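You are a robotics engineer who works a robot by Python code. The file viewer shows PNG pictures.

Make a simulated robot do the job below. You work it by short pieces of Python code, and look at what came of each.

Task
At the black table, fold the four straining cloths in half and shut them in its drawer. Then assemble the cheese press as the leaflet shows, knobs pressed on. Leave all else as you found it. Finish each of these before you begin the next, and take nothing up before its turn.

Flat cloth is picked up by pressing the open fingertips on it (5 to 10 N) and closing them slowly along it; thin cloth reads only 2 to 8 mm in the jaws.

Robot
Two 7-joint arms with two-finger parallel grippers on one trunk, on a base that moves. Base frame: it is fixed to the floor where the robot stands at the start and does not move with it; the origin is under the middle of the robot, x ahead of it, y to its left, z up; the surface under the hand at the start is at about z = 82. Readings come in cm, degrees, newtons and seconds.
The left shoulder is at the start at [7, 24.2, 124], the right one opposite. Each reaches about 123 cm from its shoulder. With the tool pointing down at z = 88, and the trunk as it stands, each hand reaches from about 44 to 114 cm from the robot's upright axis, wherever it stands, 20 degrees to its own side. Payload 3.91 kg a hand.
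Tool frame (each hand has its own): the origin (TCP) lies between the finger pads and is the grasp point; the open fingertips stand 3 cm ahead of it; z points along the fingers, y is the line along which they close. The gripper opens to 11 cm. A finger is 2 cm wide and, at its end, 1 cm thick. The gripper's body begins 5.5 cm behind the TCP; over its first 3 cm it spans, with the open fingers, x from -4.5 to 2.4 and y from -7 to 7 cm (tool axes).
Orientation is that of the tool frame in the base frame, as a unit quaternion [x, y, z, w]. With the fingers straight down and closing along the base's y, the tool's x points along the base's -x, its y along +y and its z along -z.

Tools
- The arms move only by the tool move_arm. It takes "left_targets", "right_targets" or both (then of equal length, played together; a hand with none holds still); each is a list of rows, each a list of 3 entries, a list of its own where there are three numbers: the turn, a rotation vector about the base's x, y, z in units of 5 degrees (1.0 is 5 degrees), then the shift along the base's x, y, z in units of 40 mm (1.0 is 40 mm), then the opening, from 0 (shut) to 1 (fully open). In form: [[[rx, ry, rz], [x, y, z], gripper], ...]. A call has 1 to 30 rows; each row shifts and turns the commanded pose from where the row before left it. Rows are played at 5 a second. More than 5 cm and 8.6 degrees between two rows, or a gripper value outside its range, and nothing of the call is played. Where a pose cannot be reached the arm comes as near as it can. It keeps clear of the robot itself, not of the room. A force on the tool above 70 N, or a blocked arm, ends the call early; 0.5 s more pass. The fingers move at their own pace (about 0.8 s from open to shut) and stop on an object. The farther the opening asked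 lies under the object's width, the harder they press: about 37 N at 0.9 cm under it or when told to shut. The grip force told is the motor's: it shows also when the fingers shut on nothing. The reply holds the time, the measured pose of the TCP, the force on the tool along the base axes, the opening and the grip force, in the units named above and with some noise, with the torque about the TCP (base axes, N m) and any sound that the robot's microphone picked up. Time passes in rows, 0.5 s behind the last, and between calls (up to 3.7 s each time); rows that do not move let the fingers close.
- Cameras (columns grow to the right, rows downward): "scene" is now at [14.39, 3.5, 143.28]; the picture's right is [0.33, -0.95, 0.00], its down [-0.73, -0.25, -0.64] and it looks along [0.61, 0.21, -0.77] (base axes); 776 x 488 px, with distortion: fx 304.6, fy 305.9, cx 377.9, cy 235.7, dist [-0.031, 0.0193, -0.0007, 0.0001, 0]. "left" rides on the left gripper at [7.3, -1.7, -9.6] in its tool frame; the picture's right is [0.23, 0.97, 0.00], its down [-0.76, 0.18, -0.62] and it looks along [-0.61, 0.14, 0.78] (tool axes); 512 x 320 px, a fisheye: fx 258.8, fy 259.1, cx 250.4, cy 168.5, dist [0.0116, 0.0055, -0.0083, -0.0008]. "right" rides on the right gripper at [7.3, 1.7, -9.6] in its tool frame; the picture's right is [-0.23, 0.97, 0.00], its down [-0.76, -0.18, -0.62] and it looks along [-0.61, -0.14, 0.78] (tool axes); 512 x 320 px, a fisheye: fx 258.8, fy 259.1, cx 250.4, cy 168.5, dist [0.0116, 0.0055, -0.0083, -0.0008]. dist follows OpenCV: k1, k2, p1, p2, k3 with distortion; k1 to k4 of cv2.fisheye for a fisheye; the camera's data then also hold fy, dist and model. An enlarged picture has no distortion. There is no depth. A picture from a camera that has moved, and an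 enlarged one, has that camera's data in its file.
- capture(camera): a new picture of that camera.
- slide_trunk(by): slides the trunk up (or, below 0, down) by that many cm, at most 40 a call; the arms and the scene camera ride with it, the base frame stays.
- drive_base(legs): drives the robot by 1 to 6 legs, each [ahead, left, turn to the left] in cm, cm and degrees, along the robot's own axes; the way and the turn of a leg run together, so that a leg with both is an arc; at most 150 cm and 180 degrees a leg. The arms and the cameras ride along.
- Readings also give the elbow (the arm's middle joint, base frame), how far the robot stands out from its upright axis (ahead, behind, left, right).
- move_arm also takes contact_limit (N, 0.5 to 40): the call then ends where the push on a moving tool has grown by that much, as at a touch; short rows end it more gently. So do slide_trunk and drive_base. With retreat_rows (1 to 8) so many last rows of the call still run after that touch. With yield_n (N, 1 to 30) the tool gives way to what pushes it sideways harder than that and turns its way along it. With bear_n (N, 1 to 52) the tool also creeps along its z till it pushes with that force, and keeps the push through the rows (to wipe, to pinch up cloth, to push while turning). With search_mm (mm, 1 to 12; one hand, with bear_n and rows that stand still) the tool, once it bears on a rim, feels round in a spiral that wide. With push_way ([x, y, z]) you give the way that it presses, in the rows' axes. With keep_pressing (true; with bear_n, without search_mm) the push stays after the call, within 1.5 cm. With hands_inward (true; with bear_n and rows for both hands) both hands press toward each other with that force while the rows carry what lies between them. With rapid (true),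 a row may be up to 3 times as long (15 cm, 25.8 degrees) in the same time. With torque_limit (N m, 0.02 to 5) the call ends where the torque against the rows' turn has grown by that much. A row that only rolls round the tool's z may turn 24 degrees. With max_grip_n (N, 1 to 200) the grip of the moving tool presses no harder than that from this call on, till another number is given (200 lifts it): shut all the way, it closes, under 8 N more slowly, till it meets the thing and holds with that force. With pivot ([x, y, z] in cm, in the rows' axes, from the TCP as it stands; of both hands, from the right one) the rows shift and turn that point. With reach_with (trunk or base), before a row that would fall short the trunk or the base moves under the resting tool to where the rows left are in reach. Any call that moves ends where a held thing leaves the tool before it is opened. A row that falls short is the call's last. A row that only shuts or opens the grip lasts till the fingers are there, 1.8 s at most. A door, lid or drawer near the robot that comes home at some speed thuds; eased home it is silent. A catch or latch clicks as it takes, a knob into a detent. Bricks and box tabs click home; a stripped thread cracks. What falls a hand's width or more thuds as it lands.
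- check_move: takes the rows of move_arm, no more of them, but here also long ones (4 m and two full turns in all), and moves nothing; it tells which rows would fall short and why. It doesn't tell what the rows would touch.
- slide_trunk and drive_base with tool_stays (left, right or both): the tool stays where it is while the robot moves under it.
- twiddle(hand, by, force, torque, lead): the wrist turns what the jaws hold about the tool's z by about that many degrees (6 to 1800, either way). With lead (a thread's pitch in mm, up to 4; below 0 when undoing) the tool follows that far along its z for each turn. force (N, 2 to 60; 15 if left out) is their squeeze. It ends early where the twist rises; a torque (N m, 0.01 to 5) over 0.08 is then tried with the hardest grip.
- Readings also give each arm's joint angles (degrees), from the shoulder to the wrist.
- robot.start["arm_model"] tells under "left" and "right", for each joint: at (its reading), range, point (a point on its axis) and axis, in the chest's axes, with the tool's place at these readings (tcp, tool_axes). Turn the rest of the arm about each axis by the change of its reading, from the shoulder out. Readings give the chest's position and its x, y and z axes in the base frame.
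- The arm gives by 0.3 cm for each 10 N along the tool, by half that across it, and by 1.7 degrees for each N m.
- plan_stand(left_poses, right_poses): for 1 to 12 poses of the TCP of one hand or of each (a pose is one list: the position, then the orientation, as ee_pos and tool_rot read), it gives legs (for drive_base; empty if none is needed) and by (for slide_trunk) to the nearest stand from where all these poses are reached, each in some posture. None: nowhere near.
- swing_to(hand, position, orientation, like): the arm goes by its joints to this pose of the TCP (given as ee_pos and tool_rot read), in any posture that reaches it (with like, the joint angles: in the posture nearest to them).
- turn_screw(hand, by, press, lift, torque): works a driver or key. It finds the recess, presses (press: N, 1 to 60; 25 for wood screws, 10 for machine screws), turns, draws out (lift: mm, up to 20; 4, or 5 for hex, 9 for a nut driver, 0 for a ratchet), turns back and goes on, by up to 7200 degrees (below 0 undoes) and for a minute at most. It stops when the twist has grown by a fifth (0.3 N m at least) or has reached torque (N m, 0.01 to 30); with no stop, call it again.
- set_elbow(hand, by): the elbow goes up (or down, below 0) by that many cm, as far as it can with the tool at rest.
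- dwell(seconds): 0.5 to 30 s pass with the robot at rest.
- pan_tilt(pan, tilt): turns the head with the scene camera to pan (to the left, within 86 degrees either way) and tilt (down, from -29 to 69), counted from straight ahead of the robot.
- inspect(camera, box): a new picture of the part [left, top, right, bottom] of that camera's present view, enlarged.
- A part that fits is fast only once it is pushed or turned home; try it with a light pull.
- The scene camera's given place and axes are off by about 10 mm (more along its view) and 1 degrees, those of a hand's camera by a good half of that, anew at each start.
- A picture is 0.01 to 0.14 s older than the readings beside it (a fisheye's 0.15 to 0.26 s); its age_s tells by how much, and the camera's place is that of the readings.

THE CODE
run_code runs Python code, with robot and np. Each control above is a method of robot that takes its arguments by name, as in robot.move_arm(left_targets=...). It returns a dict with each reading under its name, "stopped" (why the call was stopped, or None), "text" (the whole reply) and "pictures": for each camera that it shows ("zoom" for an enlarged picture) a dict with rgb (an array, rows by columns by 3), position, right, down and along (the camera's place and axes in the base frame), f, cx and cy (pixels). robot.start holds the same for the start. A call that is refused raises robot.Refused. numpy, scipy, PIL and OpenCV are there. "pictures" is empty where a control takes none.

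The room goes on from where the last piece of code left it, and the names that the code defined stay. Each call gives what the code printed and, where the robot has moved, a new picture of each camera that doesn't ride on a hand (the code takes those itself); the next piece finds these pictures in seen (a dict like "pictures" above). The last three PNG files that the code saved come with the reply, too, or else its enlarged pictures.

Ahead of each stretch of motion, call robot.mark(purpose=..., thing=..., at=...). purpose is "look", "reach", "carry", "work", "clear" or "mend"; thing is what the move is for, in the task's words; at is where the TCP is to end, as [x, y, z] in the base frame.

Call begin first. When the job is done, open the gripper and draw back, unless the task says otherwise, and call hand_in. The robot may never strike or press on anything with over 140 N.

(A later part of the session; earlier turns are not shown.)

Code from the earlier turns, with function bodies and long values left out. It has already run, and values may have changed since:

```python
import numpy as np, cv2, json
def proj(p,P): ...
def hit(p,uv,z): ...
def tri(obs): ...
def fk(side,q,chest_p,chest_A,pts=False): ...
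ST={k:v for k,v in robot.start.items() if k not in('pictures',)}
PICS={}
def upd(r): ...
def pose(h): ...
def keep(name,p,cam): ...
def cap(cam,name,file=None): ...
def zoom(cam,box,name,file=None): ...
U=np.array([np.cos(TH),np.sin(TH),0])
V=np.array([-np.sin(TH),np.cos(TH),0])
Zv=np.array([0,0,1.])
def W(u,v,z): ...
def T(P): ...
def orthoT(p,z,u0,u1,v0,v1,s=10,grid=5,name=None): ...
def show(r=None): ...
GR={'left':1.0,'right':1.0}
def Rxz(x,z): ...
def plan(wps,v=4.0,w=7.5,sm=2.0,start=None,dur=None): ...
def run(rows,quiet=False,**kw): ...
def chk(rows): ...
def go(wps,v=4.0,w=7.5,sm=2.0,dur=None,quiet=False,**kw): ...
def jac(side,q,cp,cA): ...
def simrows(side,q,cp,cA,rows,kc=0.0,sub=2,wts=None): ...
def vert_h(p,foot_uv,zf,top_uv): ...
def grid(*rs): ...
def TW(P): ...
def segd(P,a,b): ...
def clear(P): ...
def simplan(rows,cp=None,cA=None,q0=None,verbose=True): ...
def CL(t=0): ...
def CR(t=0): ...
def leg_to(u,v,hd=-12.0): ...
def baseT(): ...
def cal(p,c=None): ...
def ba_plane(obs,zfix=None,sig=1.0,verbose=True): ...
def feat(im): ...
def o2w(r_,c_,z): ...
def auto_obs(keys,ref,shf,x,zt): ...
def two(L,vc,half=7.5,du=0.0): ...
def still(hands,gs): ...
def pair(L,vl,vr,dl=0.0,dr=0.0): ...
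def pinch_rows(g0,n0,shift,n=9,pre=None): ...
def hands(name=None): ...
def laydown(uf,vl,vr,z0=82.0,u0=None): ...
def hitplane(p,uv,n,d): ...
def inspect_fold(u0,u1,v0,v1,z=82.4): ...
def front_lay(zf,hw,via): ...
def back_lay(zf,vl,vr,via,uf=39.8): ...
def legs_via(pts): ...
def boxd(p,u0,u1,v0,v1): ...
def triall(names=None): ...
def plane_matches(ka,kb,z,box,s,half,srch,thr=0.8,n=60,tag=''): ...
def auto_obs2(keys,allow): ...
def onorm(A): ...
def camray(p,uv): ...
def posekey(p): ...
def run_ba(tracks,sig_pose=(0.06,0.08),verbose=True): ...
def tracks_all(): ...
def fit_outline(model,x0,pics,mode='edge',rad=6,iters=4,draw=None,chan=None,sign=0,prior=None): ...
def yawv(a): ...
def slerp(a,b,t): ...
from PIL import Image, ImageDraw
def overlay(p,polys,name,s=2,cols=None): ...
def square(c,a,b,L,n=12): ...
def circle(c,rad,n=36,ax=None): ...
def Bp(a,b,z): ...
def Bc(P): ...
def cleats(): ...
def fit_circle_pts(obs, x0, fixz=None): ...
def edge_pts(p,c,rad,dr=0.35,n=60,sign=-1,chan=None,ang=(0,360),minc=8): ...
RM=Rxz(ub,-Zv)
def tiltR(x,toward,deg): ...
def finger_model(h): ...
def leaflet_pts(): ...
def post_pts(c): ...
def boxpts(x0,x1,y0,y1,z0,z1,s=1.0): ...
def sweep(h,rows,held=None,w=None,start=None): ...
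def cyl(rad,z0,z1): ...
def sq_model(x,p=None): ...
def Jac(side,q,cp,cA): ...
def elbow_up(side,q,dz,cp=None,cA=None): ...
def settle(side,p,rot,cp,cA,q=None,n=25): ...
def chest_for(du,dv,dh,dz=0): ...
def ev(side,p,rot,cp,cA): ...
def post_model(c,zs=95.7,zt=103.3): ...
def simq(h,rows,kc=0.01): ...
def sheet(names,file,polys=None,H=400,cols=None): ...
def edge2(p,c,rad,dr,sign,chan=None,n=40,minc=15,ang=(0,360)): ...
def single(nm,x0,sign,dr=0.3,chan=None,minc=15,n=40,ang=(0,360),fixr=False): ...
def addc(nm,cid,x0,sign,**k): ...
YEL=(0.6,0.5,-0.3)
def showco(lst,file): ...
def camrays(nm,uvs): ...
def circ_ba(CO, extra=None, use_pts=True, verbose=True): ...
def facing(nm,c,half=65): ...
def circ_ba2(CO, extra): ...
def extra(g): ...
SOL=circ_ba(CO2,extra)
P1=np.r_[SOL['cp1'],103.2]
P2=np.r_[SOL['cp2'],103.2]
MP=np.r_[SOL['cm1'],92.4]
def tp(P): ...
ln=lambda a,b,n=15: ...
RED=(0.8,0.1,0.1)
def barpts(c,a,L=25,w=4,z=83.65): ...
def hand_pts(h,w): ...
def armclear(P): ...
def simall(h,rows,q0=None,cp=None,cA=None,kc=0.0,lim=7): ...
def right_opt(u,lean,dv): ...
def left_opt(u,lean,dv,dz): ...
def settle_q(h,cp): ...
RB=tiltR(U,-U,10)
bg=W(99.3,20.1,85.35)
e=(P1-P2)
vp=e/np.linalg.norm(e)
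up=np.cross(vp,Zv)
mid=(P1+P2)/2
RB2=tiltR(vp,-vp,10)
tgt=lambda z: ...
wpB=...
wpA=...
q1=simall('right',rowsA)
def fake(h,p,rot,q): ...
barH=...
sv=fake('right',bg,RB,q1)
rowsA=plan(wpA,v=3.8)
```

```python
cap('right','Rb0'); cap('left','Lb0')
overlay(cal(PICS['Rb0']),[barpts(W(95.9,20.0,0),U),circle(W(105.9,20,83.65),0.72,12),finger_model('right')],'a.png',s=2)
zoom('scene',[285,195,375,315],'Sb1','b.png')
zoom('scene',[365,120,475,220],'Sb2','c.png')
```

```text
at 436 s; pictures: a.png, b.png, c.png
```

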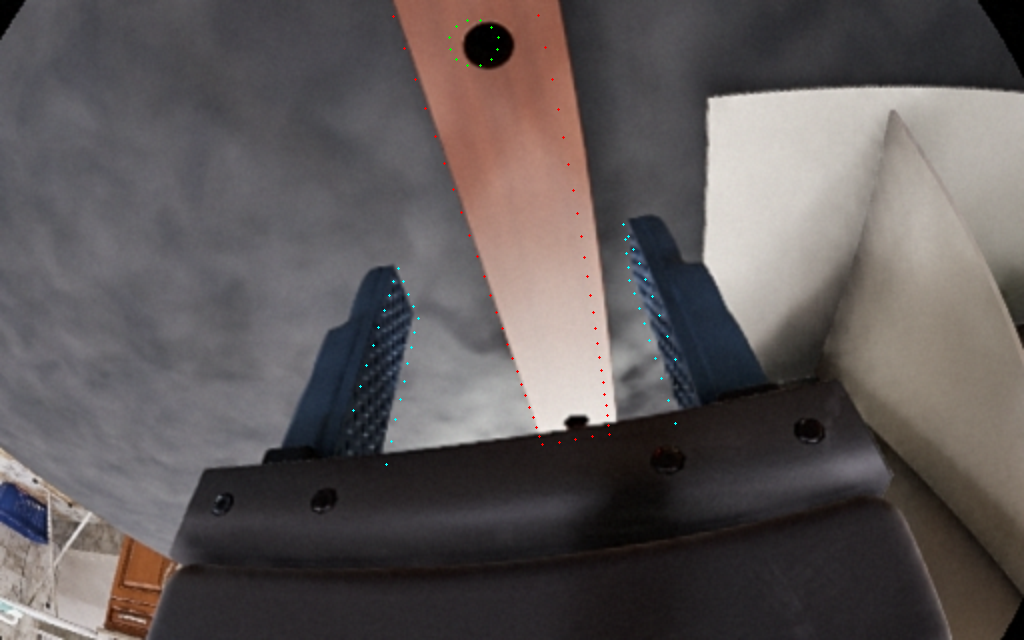

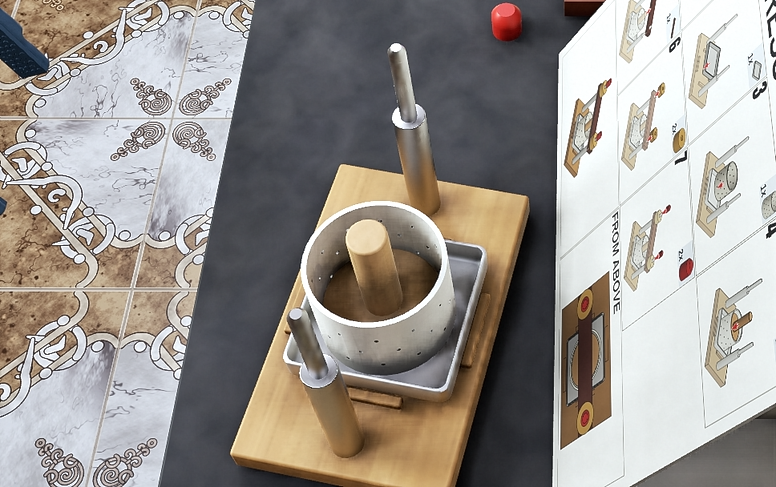

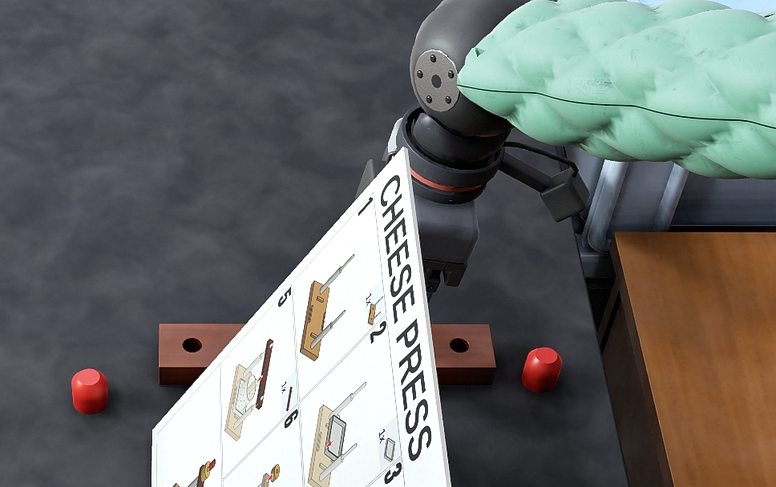

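```python
zoom('right',[205,0,285,60],'Rb1')
o1=[];o2=[]
for nm,z in (('Rb1',84.05),('Rm2',84.05),('Rf4',84.05),('Sb2',84.05)):
    pts,x,e=single(nm,[105.8,19.6,z,0.72],1,dr=0.5,chan=RED,n=20,minc=10); print('barR',nm,len(pts),x.round(2),round(e,3)); o1.append((cal(PICS[nm]),pts))
for nm in ('St','Lt','Sb2'):
    pts,x,e=single(nm,[85.8,19.6,84.05,0.72],1,dr=0.5,chan=RED,n=20,minc=10); print('barL',nm,len(pts),x.round(2),round(e,3)); o2.append((cal(PICS[nm]),pts))
print(fit_circle_pts(o1,[105.8,19.6,84.05,0.72])); print(fit_circle_pts(o2,[85.8,19.6,84.05,0.72]))
overlay(cal(PICS['Rb0']),[barpts(W(95.8,19.6,0),U,z=84.05),circle(W(105.8,19.6,84.05),0.72,12),circle(W(85.8,19.6,84.05),0.72,12)],'a.png',s=2)
overlay(cal(PICS['Sb2']),[barpts(W(95.8,19.6,0),U,z=84.05),barpts(W(95.8,19.6,0),U,z=82.05)],'b.png',s=2)
```

```text
barR Rb1 20 [105.81  19.58  84.05   0.73] 0.007
barR Rm2 20 [106.08  19.61  84.05   0.72] 0.015
barR Rf4 19 [106.02  19.55  84.05   0.72] 0.014
barR Sb2 19 [105.93  19.65  84.05   0.72] 0.021
barL St 20 [85.85 19.66 84.05  0.72] 0.019
barL Lt 14 [85.65 19.6  84.05  0.69] 0.018
barL Sb2 20 [85.9  19.7  84.05  0.72] 0.018
(array([105.96784374,  19.65287324,  83.99428646,   0.72412111]), np.float64(0.07999071925434612))
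(array([85.87959669, 19.95408685, 83.73595765,  0.71883399]), np.float64(0.0351754871965007))
at 436 s; pictures: a.png, b.png
```

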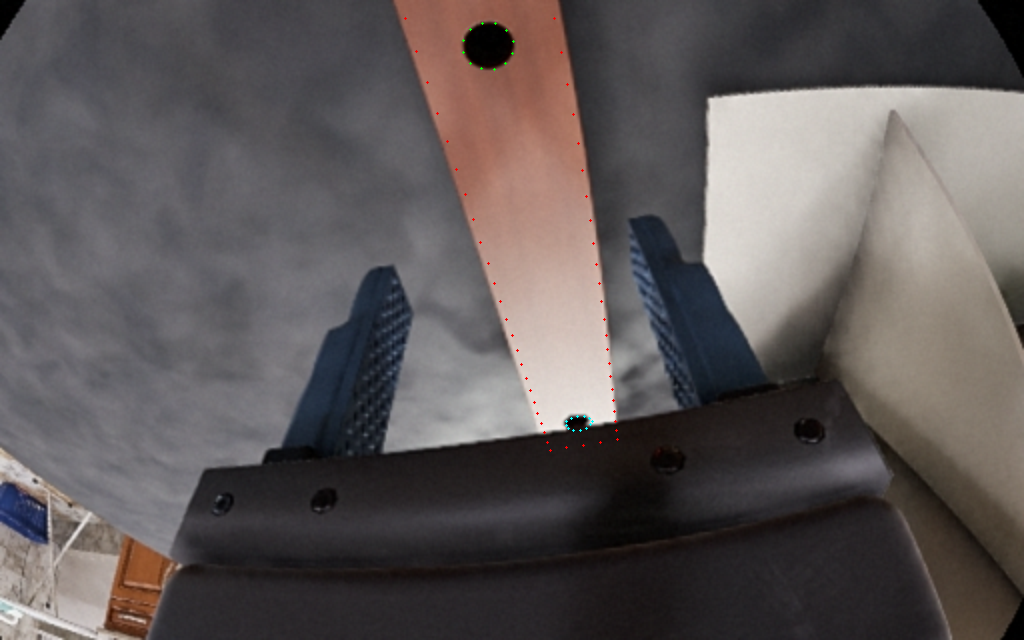

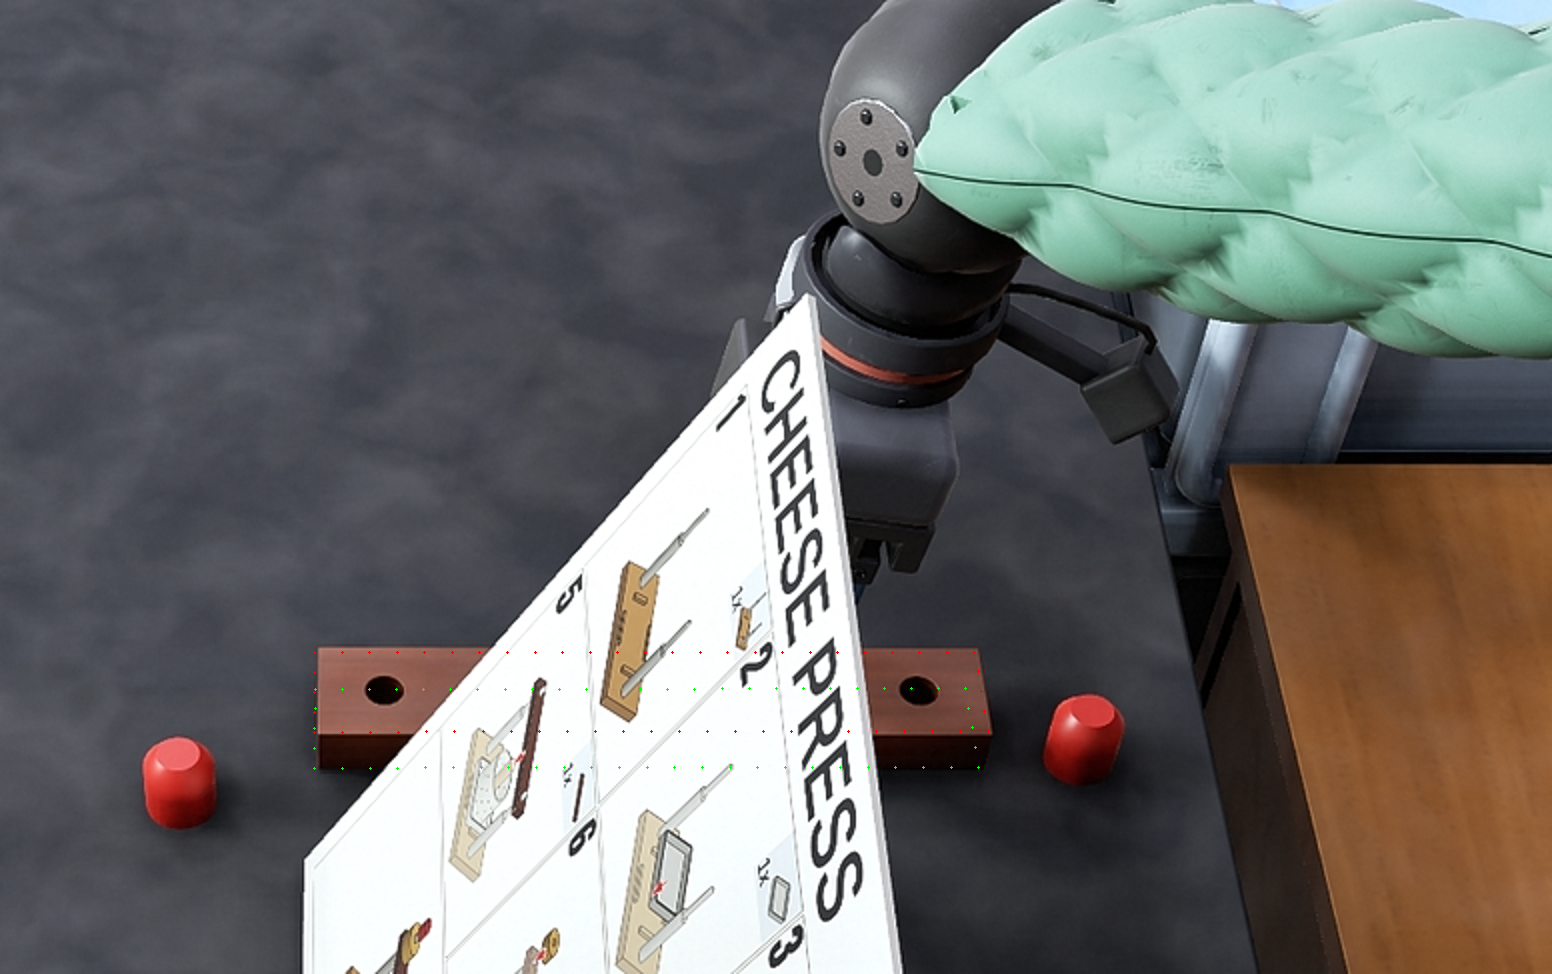

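```python
bg=W(99.3,19.65,85.45)
r=go({'right':[(bg,RB,0.6)]},v=1.5,sm=1.0,quiet=True); print(ST['right_contact_force'])
r=run({'right':[[[0,0,0],[0,0,0],0.1]]},max_grip_n=40); GR['right']=0.1
bar_pick=pose('right'); q1=np.array(ST['right_joint angles'])
barH=bar_pick[1].inv().apply(np.array([W(95.85+a,19.65+b,z) for a in np.linspace(-12.5,12.5,26) for b in (-2.2,0,2.2) for z in (82.05,84.05)])-bar_pick[0])
wpB={'right':[(W(100.3,21.5,95),RB,0.1),(W(98.5,23,106),RB,0.1),(W(86,19,111.8),slerp(RB,RB2,0.12),0.1),(W(76,4,111.8),slerp(RB,RB2,0.65),0.1),(tgt(110.3),RB2,0.1),(tgt(107.9),RB2,0.1)]}
rowsB=plan(wpB,v=3.6); simall('right',rowsB); sweep('right',rowsB,held=barH,w=4.4); print(chk(rowsB)['text'])
```

```text
[-0.2, 0.6, 0.4]
left T [ 48.06 -11.09 105.94] F(T) [-0.6  0.2  1.1] w 9.8 gf 0.1 elbowT [  9. -48. 136.] q [55, 73, -76, 120, 84, -65, -47]
right T [99.24 19.7  85.45] F(T) [-0.5 -1.2  3.8] w 4.32 gf 37.3 elbowT [129. -17. 127.] q [68, 27, -99, 64, 88, -58, -54]
  | left_mean force: [-0.58, 0.27, 0.99]
  | right_mean force: [-0.63, 0.66, 1.29]
  | right joints allow a turn about the tool's z of: [220.0, -110.0]
right 23 elbow [121. -11. 137.] {('ball', 'leaf'): (3.6, 0), ('fore', 'leaf'): (3.7, 0)} marg [87. 41. 46. 38. 71. 37. 92.] q [  81.   18. -101.  106.   88.  -77.  -80.]
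right {('body', 'leaf'): (3.3, 4), ('held', 'p1'): (1.5, 22), ('held', 'p2'): (1.5, 22)}
23 rows: every row is in reach
every row is in reach
at 438 s; pictures: scene
```

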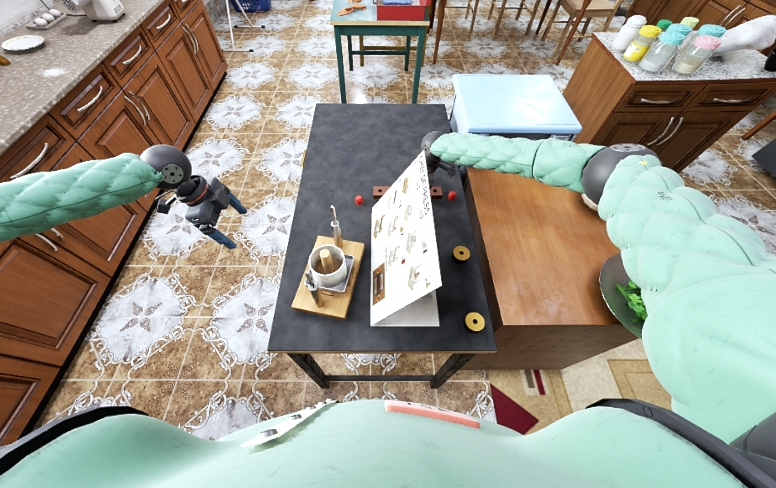

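```python
cap('right','Rb2'); zoom('right',[205,0,285,60],'Rb3')
wpB={'right':[(W(100.3,21.5,95),RB,0.1),(W(98.5,23,106),RB,0.1),(W(86,19,112),slerp(RB,RB2,0.12),0.1),(W(76,4,112),slerp(RB,RB2,0.65),0.1),(tgt(109.5),RB2,0.1)]}
rowsB=plan(wpB,v=3.4); sweep('right',rowsB,held=barH,w=4.4)
robot.mark(purpose="carry", thing="bar of the cheese press", at=list(map(float,tgt(99.1))))
r=run(rowsB)
```

```text
right {('body', 'leaf'): (3.3, 4), ('held', 'p1'): (3.1, 22), ('fing', 'p1'): (4.4, 20), ('held', 'p2'): (3.1, 22)}
left T [ 48.06 -11.07 105.94] F(T) [-0.6  0.3  0.9] w 9.8 gf 0.0 elbowT [  9. -48. 136.] q [55, 72, -76, 120, 84, -66, -46]
right T [ 71.08 -10.47 109.45] F(T) [-0.5  0.4 -0.9] w 4.32 gf 37.0 elbowT [121. -12. 138.] q [82, 18, -101, 107, 89, -77, -79]
  | right joints allow a turn about the tool's z of: [250.0, -90.0]
at 443 s; pictures: scene, 681_zoom.png
```

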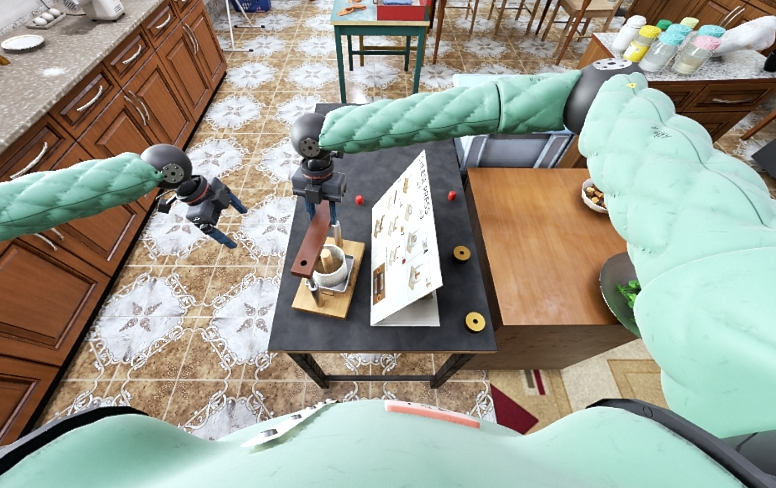

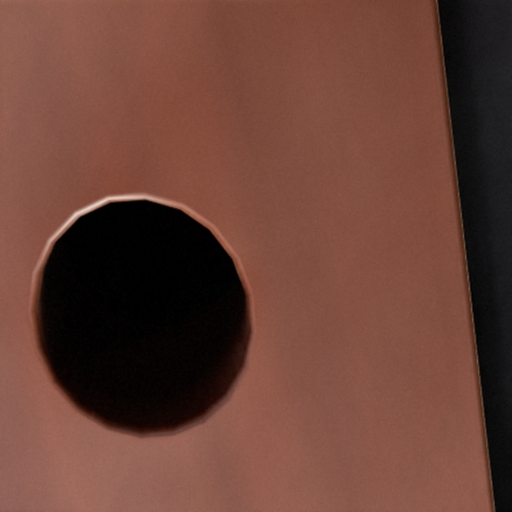

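```python
cap('right','Rb4'); cap('left','Lb4'); zoom('right',[205,0,285,60],'Rb5')
zoom('scene',[285,185,365,305],'Sb3','b.png')
ims=[Image.fromarray(PICS[n]['rgb']) for n in ('Rb2','Rb4','Rb3','Rb5','Lb4')]
out=Image.new('RGB',(1536,832)); out.paste(ims[0],(0,0)); out.paste(ims[1],(512,0)); out.paste(ims[4],(1024,0)); out.paste(ims[2],(0,320)); out.paste(ims[3],(512,320)); out.save('a.png')
```

```text
at 443 s; pictures: b.png, a.png
```

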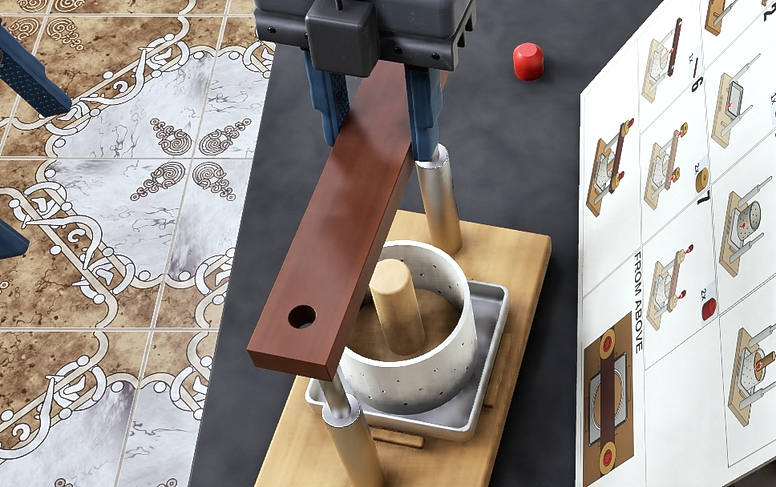

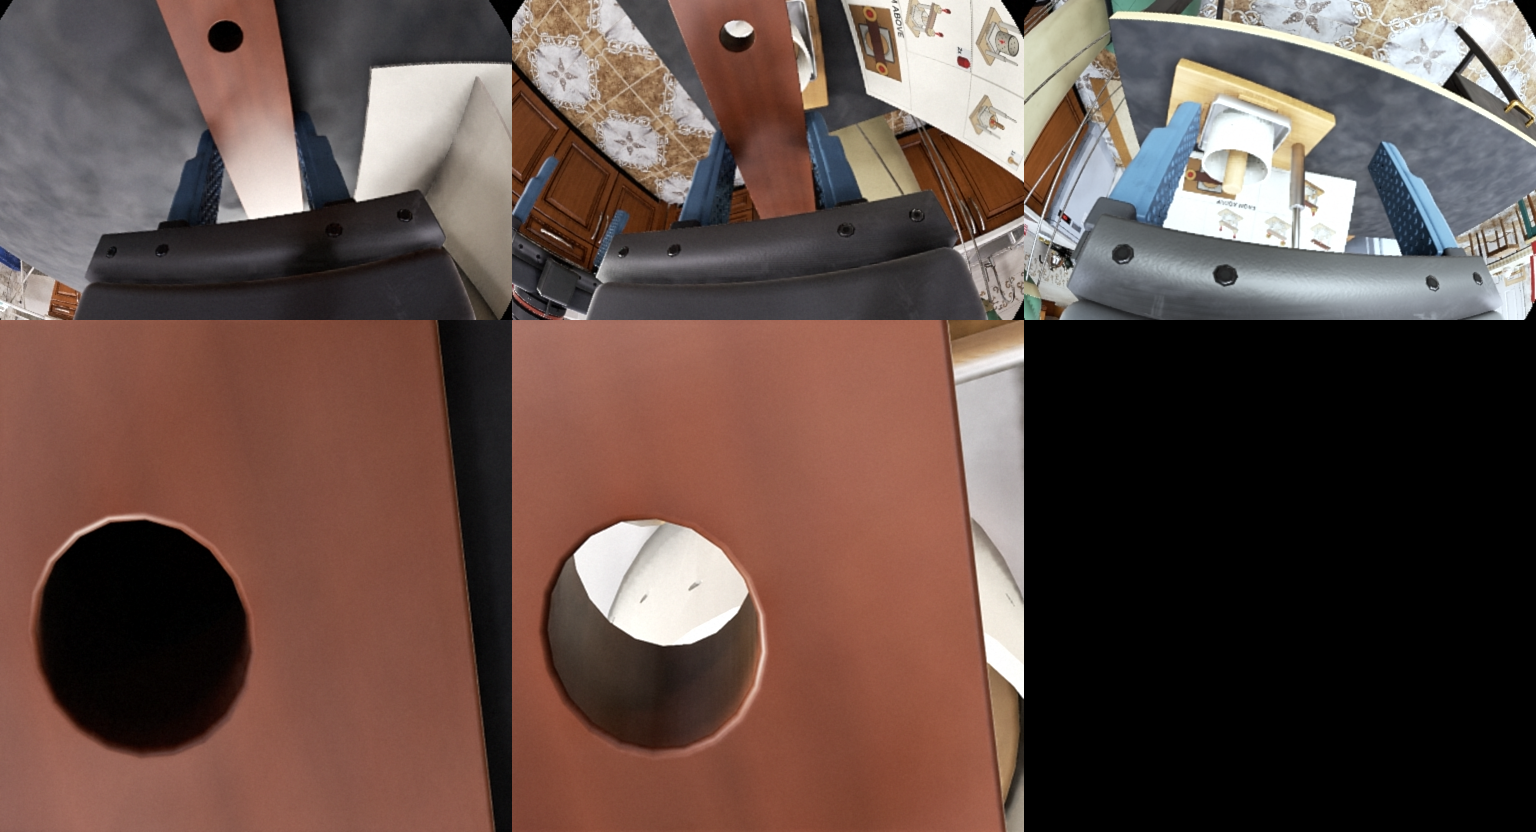

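```python
pR,rR=pose('right')
h1t=bar_pick[1].inv().apply(W(105.85,19.62,84.05)-bar_pick[0]); h2t=bar_pick[1].inv().apply(W(85.85,19.65,84.05)-bar_pick[0])
H1=pR+rR.apply(h1t); H2=pR+rR.apply(h2t)
def loc(d): return np.array([d@up,d@vp]).round(2)
print('model',T(H1).round(2),T(H2).round(2),loc(H1-P1),loc(H2-P2))
pts,x,e=single('Rb5',[*T(H1),0.72],1,dr=0.3,chan=(1,-0.6,-0.6),n=24,minc=10); print('right cam hole1',len(pts),x.round(2),loc(W(*x[:3])-P1),e); X1=x
zoom('scene',[290,250,330,300],'Sb4')
pts2,x,e=single('Sb4',[*T(H2),0.72],1,dr=0.3,chan=RED,n=24,minc=8); print('scene hole2',len(pts2),x.round(2),loc(W(*x[:3])-P2),e)
pts3,x,e=single('Sb4',[*T(P2)[:2],95.55,1.2],0,dr=0.25,n=32,minc=12); print('scene sh2',len(pts3),x.round(2),loc(W(*x[:3])-P2),e)
zoom('scene',[298,240,362,312],'Sb5')
pts4,x,e=single('Sb5',[*T(MP),4.63],1,dr=0.25,n=40,minc=10); print('scene mould',len(pts4),x.round(2),loc(W(*x[:3])-MP),e)
pts5,x,e=single('Sb1',[*T(P2),0.36],-1,dr=0.25,n=16,minc=10); print('scene tip2 (before)',len(pts5),x.round(2),loc(W(*x[:3])-P2),e)
pts6,x,e=single('Sb1',[*T(P1),0.36],-1,dr=0.25,n=16,minc=10); print('scene tip1 (before)',len(pts6),x.round(2),loc(W(*x[:3])-P1),e)
pts7,x,e=single('Sb1',[*T(MP),4.63],1,dr=0.25,n=40,minc=10); print('scene mould (before)',len(pts7),x.round(2),loc(W(*x[:3])-MP),e)
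showco([('Rb5','h1',pts),('Sb4','h2',pts2),('Sb4','sh2',pts3),('Sb5','m',pts4),('Sb1','t2',pts5),('Sb1','t1',pts6)],'a.png')
bc=(H1+H2)/2; a=(H1-H2)/np.linalg.norm(H1-H2)
overlay(cal(PICS['Sb3']),[barpts(bc,a,w=4.4,z=bc[2]),barpts(bc,a,w=4.4,z=bc[2]-2),post_model(P2,95.55,103.2),post_model(P1,95.55,103.2)],'b.png',s=2,cols=['lime','cyan','red','red'])
```

```text
model [ 72.57  -4.04 108.03] [ 68.27 -23.57 108.09] [ 0.11 -0.07] [-0.05  0.  ]
right cam hole1 22 [ 72.53  -4.21 108.03   0.73] [ 0.1  -0.25] 0.018302192774769695
scene hole2 24 [ 68.41 -23.99 108.09   0.73] [ 0.18 -0.38] 0.005097711224121486
scene sh2 22 [ 68.35 -23.53  95.55   1.16] [0.03 0.06] 0.018526563843529374
scene mould 21 [ 70.52 -13.94  92.4    4.62] [ 0.07 -0.03] 0.01184037935024572
scene tip2 (before) 16 [ 68.35 -23.58 103.2    0.35] [0.04 0.01] 0.020851567871254438
scene tip1 (before) 13 [ 72.47  -3.83 103.2    0.37] [-0.04  0.11] 0.017702827593462145
scene mould (before) 34 [ 70.51 -13.91  92.4    4.62] [ 0.06 -0.  ] 0.016921308564813484
at 443 s; pictures: a.png, b.png
```

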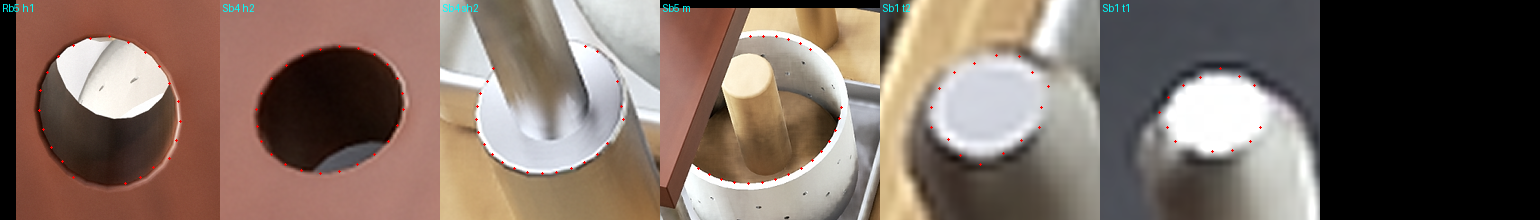

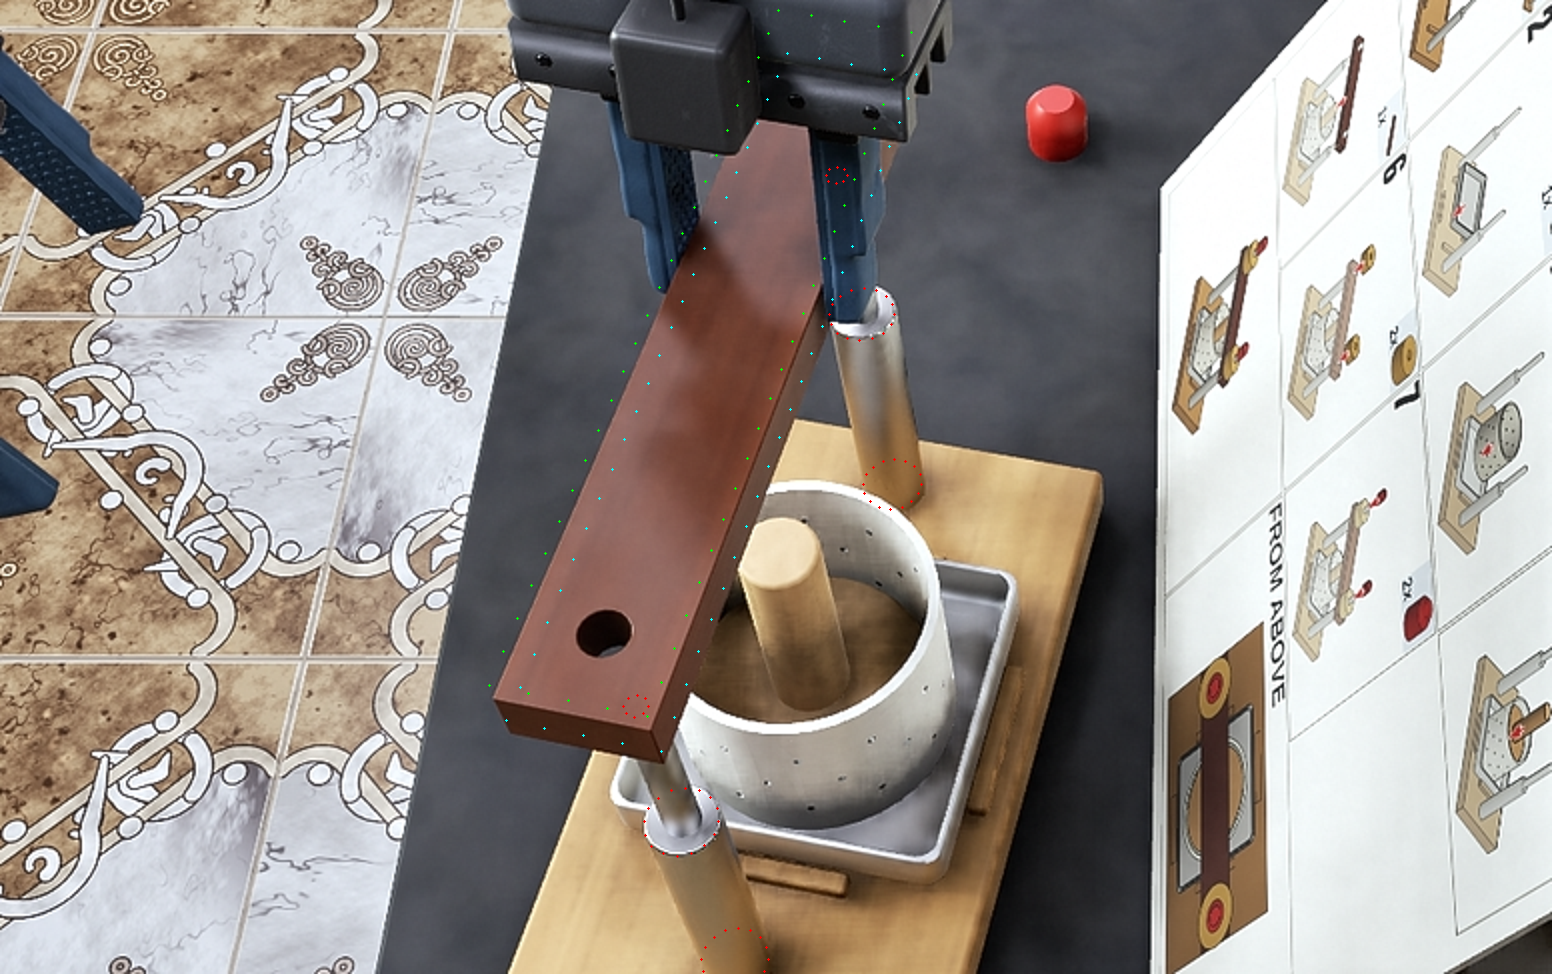

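```python
pc=pR-up*0.12+vp*0.28
rows=plan({'right':[(np.r_[pc[:2],107.9],RB2,0.1),(np.r_[pc[:2],98.6],RB2,0.1)]},v=0.55,sm=0.5)
print(len(rows['right']))
r=run(rows,contact_limit=6)
print(ST['right_moment'])
cap('right','Rb6','a.png')
zoom('scene',[285,195,365,315],'Sb6','b.png')
```

```text
21
STOPPED: stopped in row 21 (right hand): the force on the tool changed by as much as was asked; the commanded pose now lies on the row's line, as far along as the tool got
left T [ 48.06 -11.07 105.93] F(T) [-0.4  0.4  1.2] w 9.8 gf 0.1 elbowT [  9. -48. 136.] q [55, 72, -76, 120, 84, -66, -46]
right T [ 71.03 -10.11  99.45] F(T) [-0.3  0.3 -1. ] w 4.32 gf 36.9 elbowT [120. -12. 133.] q [77, 17, -105, 101, 83, -73, -82]
  | right joints allow a turn about the tool's z of: [260.0, -90.0]
  | stopped in row 21 (right hand): the force on the tool changed by as much as was asked; the commanded pose now lies on the row's line, as far along as the tool got
[0.0, -0.06, 0.01]
at 448 s; pictures: scene, a.png, b.png
```

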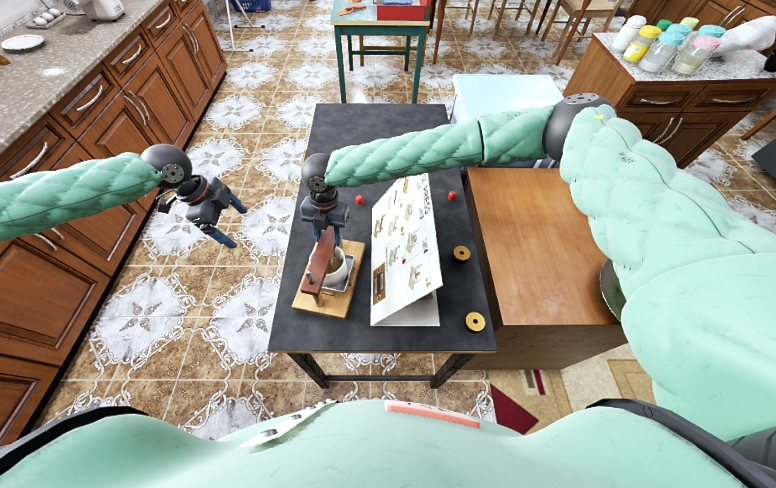

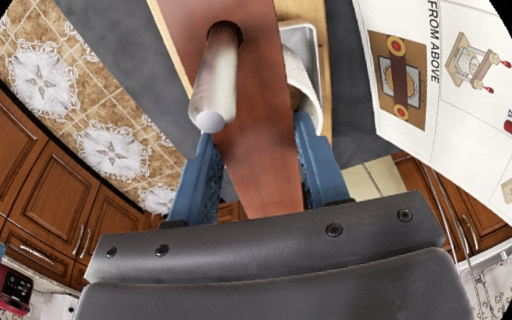

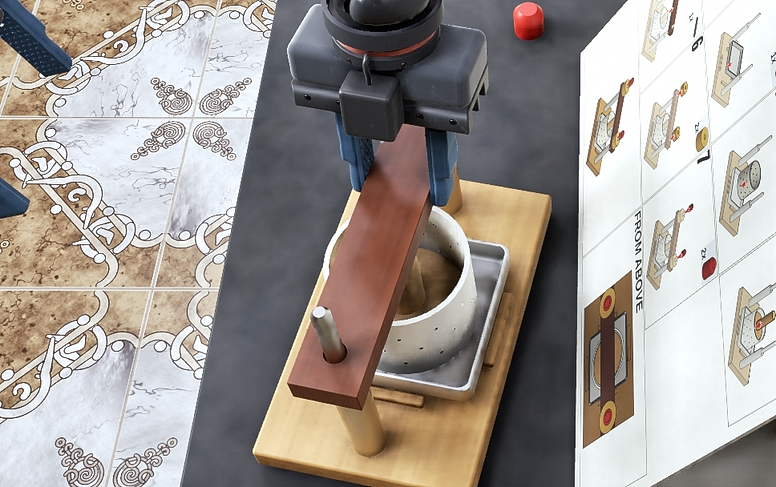

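```python
pR,rR=pose('right')
r1g=np.r_[SOL['cr1'],85.6]
robot.mark(purpose="clear", thing="bar of the cheese press", at=list(map(float,pR+np.array([0,0,8]))))
GR['right']=0.68
wp={'right':[(pR+np.array([0,0,7.5]),RB2,0.68),(W(80,-9,113),slerp(RB2,RM,0.3),0.68),(W(92,-8,116.5),slerp(RB2,RM,0.65),0.68),(W(105,-7.3,114.5),RM,0.68),(r1g+np.array([0,0,17]),RM,0.68),(r1g+np.array([0,0,4.5]),RM,0.68)]}
rows=plan(wp,v=3.8); simall('right',rows); sweep('right',rows); c=chk(rows)['text']; print(c)
assert 'every row is in reach' in c
r=run({'right':[[[0,0,0],[0,0,0],0.68]]},quiet=True)
robot.mark(purpose="reach", thing="first brass ring of the cheese press", at=list(map(float,r1g)))
rows=plan(wp,v=3.8)
r=run(rows)
```

```text
right 23 elbow [149. -30. 134.] {} marg [82. 40. 37. 22. 77. 35. 90.] q [  72.   53. -110.  109.   66.  -63.  -14.]
right {('body', 'p1'): (3.1, 0), ('cam', 'p1'): (3.6, 0), ('fing', 'leaf'): (3.9, 13)}
23 rows: every row is in reach
every row is in reach
left T [ 48.09 -11.09 105.96] F(T) [-0.2  0.2  1.2] w 9.8 gf 0.0 elbowT [  9. -48. 136.] q [55, 73, -76, 120, 85, -65, -47]
right T [111.16  -7.09  90.18] F(T) [-0.4  0.4  0.6] w 7.42 gf 0.1 elbowT [149. -30. 134.] q [72, 53, -110, 109, 66, -62, -14]
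  | right joints allow a turn about the tool's z of: [190.0, -160.0]
at 454 s; pictures: scene
```

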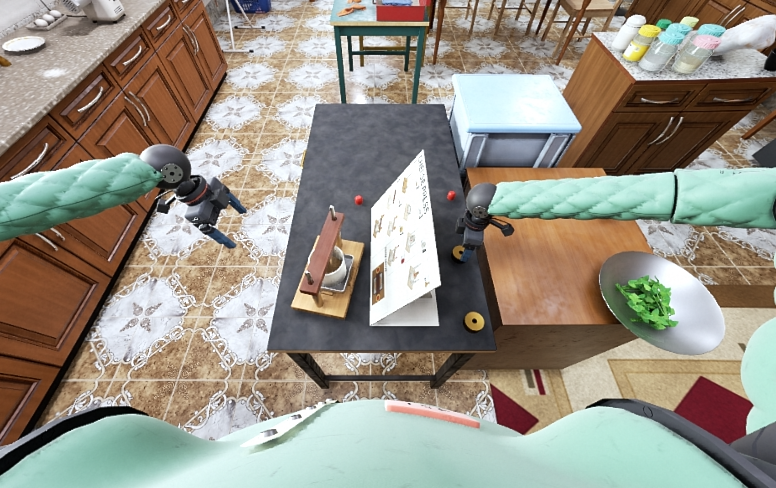

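```python
cap('right','Rr0'); c=np.ravel(proj(cal(PICS['Rr0']),np.r_[SOL['cr1'],84.64])); zoom('right',[int(c[0]-55),int(c[1]-55),int(c[0]+55),int(c[1]+55)],'Rr1')
a,x,e=single('Rr1',[*T(r1g)[:2],84.64,2.6],-1,dr=0.4,chan=YEL); print(len(a),x.round(2),e); xr=x
b,x,e=single('Rr1',[*T(r1g)[:2],84.64,0.7],1,dr=0.4,chan=YEL,n=20); print(len(b),x.round(2),e)
zoom('scene',[285,195,365,315],'Sr0','b.png')
def tips(tag):
    out=[]
    for P,nm in ((P1,tag+'a'),(P2,tag+'b')):
        cap('scene','_s'); c=np.ravel(proj(cal(PICS['_s']),P)); zoom('scene',[int(c[0]-28),int(c[1]-12),int(c[0]+28),int(c[1]+40)],nm)
        pts,x,e=single(nm,[*T(P),0.36],-1,dr=0.25,n=16,minc=10); print(nm,None if pts is None else len(pts),x.round(2),loc(W(*x[:3])-P),round(e,3)); out.append((nm,'tip',pts))
    return out
tt=tips('Sr1')
showco([('Rr1','o',a),('Rr1','i',b)]+tt,'a.png')
zoom('left',[150,90,300,250],'Lr0')
overlay(cal(PICS['Lr0']),[barpts(mid,vp,w=4.4,z=95.7),post_model(P1,95.55,103.2)],'c.png',s=2)
```

```text
40 [111.22  -7.18  84.64   2.55] 0.005234328888867468
20 [111.22  -7.18  84.64   0.69] 0.0037727192998201703
Sr1a 16 [ 72.5   -3.87 103.2    0.36] [0.   0.09] 0.013
Sr1b 15 [ 68.36 -23.59 103.2    0.35] [ 0.05 -0.  ] 0.008
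at 454 s; pictures: b.png, a.png, c.png
```

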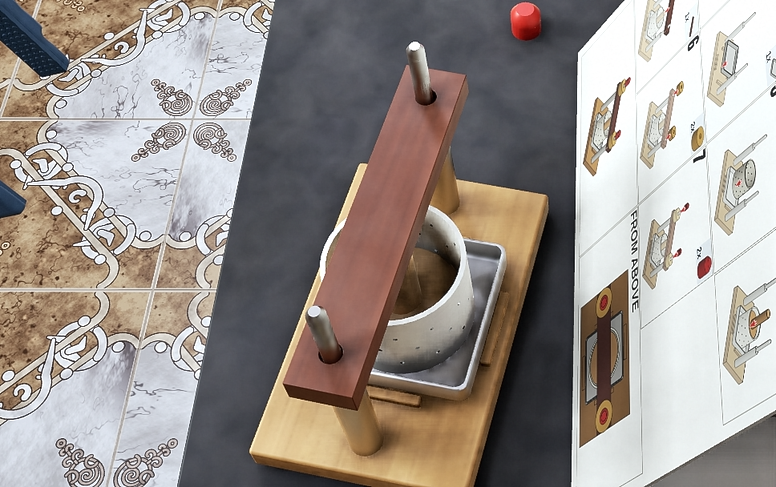

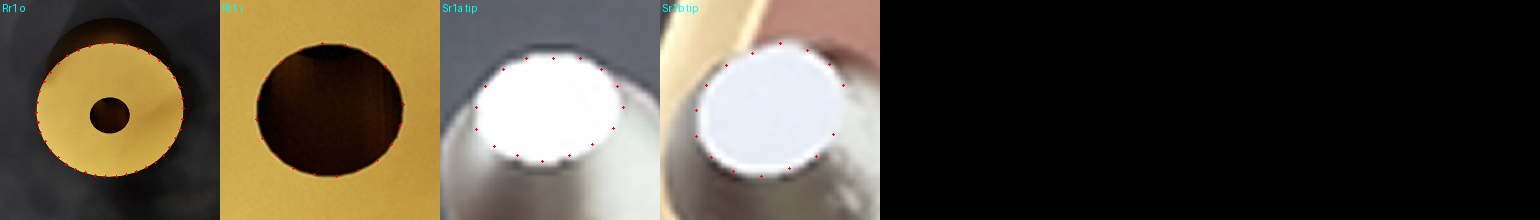

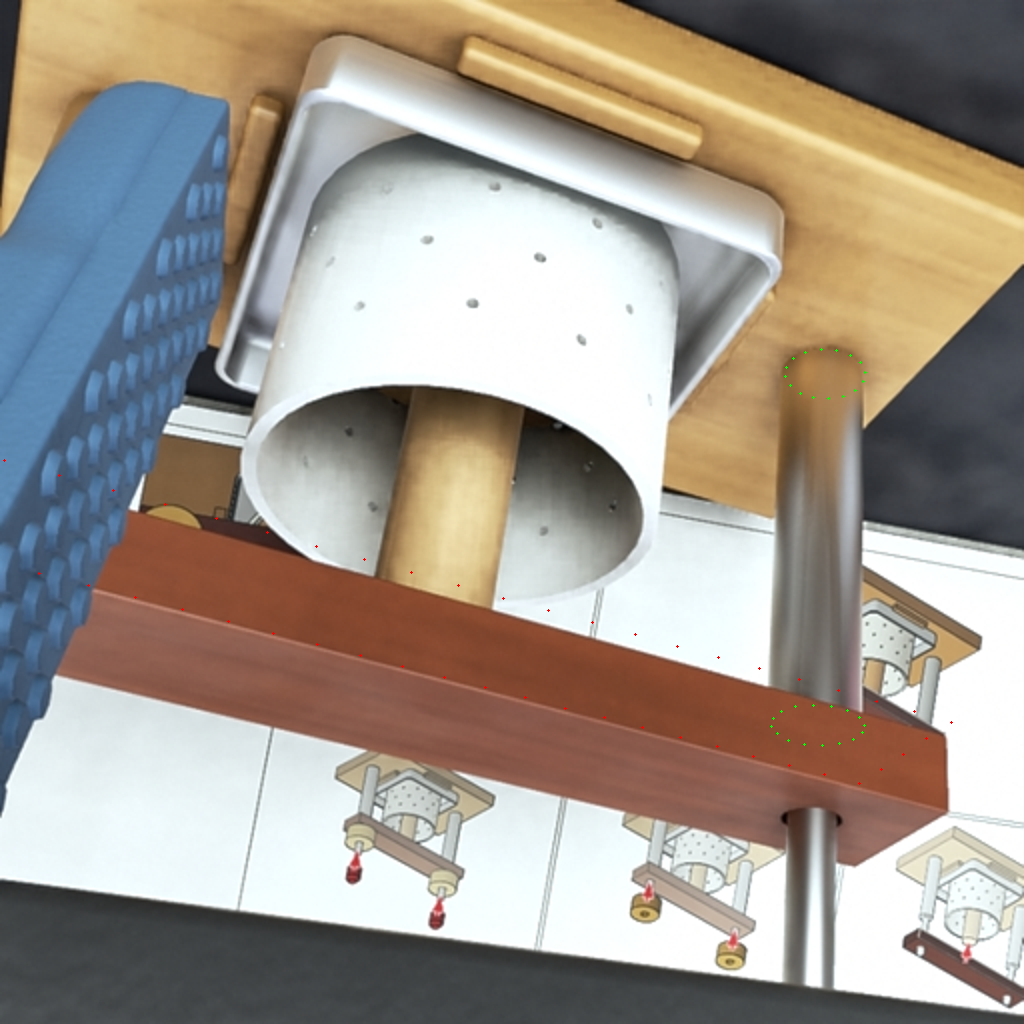

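```python
r1g=W(111.17,-7.17,85.6)
r=go({'right':[(r1g,RM,0.62)]},v=1.5,sm=1.0,quiet=True); print(ST['right_contact_force'])
r=run({'right':[[[0,0,0],[0,0,0],0.2]]},max_grip_n=40); GR['right']=0.2
ring_pick=pose('right')
ringH=cyl(2.6,0.95,3.55)
def carry_ring(P,g):
    p=pose('right')[0]; t=T(p); tp_=T(P)
    f=lambda u: t[1]+(tp_[1]-t[1])*(t[0]-u)/(t[0]-tp_[0])
    return {'right':[(p+np.array([0,0,18]),RM,g),(W(106,f(106),115.5),RM,g),(W(92,f(92),116.5),RM,g),(W(tp_[0]+5,f(tp_[0]+5),113),RM,g),(np.r_[P[:2],108.6],RM,g)]}
wp=carry_ring(P1,0.2); rows=plan(wp,v=3.6); simall('right',rows); sweep('right',rows,held=ringH,w=5.2); print(chk(rows)['text'])
```

```text
[-0.2, 0.6, 0.5]
left T [ 48.07 -11.07 105.94] F(T) [-0.2  0.2  1.2] w 9.8 gf 0.0 elbowT [  9. -48. 136.] q [55, 72, -76, 120, 85, -65, -47]
right T [111.26  -7.13  85.58] F(T) [-0.2  1.6  0.8] w 5.12 gf 37.2 elbowT [148. -30. 132.] q [69, 51, -110, 105, 64, -60, -15]
  | left_mean force: [-0.32, 0.24, 1.15]
  | right_mean force: [0.02, 1.14, 0.89]
  | right joints allow a turn about the tool's z of: [200.0, -170.0]
right 21 elbow [121. -11. 138.] {} marg [ 82.  41.  37.  22.  81.  34. 157.] q [  82.   18. -100.  102.   79.  -79.    8.]
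right {('held', 'leaf'): (4.0, 11), ('held', 'p1'): (2.9, 20), ('fing', 'p1'): (3.3, 20)}
21 rows: every row is in reach
every row is in reach
at 456 s; pictures: scene
```

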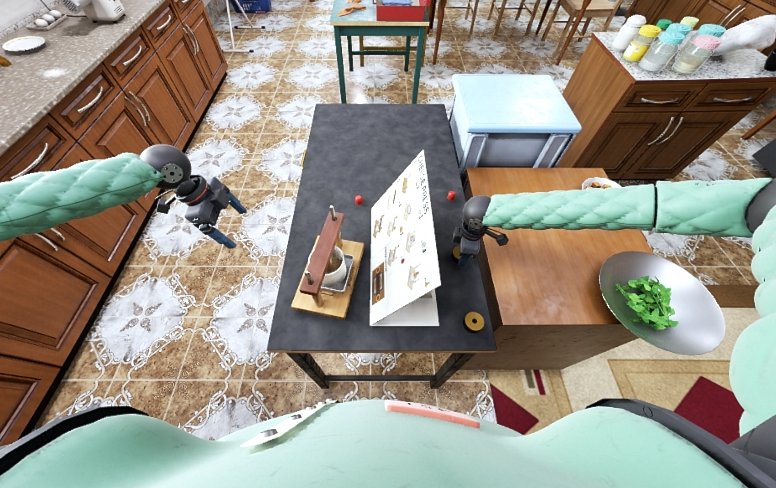

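```python
robot.mark(purpose="carry", thing="first brass ring of the cheese press", at=list(map(float,np.r_[P1[:2],101.6])))
r=run(rows)
```

```text
left T [ 48.1  -11.09 105.96] F(T) [-0.6  0.4  1. ] w 9.8 gf 0.1 elbowT [  9. -48. 136.] q [55, 72, -76, 120, 84, -66, -46]
right T [ 72.39  -4.   108.52] F(T) [-0.4  0.3 -4. ] w 5.12 gf 36.9 elbowT [121. -12. 138.] q [82, 19, -101, 103, 79, -79, 8]
  | right joints allow a turn about the tool's z of: [170.0, -180.0]
at 460 s; pictures: scene
```

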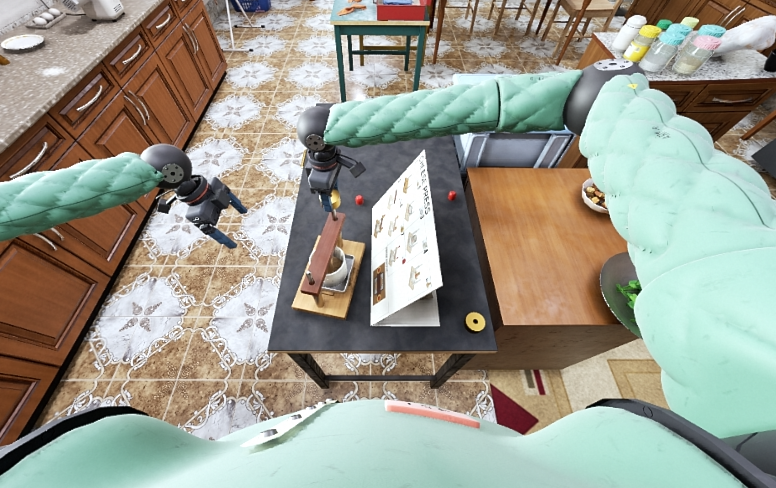

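```python
def zoom_at(cam,P,hw,name,file=None,hh=None):
    cap(cam,'_c'); c=np.ravel(proj(cal(PICS['_c']),P)); hh=hh or hw; H,Wd=PICS['_c']['rgb'].shape[:2]
    box=[max(0,int(c[0]-hw)),max(0,int(c[1]-hh)),min(Wd,int(c[0]+hw)),min(H,int(c[1]+hh))]
    zoom(cam,box,name,file) if file else zoom(cam,box,name)
def ring_check(P,pick,tag):
    pR,rR=pose('right'); zt=pR[2]-(pick[0][2]-84.5)
    c0=np.r_[pR[:2],zt]
    zoom_at('right',c0,85,'R'+tag)
    a,x,e=single('R'+tag,[*T(c0),0.7],1,dr=0.4,chan=YEL,n=20); print('hand cam hole',len(a),x.round(2),'vs rod',loc(W(*x[:3])-P),'vs tcp',loc(W(*x[:3])-pR)); hole=W(*x[:3])
    b,x,e=single('R'+tag,[*T(c0),2.6],-1,dr=0.3,chan=YEL); print('hand cam outer',len(b),x.round(2))
    print('tcp vs rod',loc(pR-P),'tilt',(rR*RM.inv()).as_rotvec().round(4)*57.3)
    zoom_at('scene',P+[0,0,2],28,'S'+tag,hh=24)
    polys=[circle(hole,2.6,32),circle(hole-[0,0,2.45],2.6,32),circle(P,0.36,10),barpts(mid,vp,w=4.4,z=98.05)]
    overlay(cal(PICS['R'+tag]),polys,'a.png',s=2,cols=['red','blue','lime','cyan']); overlay(cal(PICS['S'+tag]),polys,'b.png',s=2,cols=['red','blue','lime','cyan'])
    return hole
hole=ring_check(P1,ring_pick,'r2')
```

```text
hand cam hole 20 [ 72.05  -3.94 107.44   0.72] vs rod [-0.42 -0.08] vs tcp [-0.34 -0.01]
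hand cam outer 30 [ 72.05  -3.93 107.44   2.65]
tcp vs rod [-0.08 -0.06] tilt [ 0.31515 -0.18336  0.0573 ]
at 460 s; pictures: a.png, b.png
```

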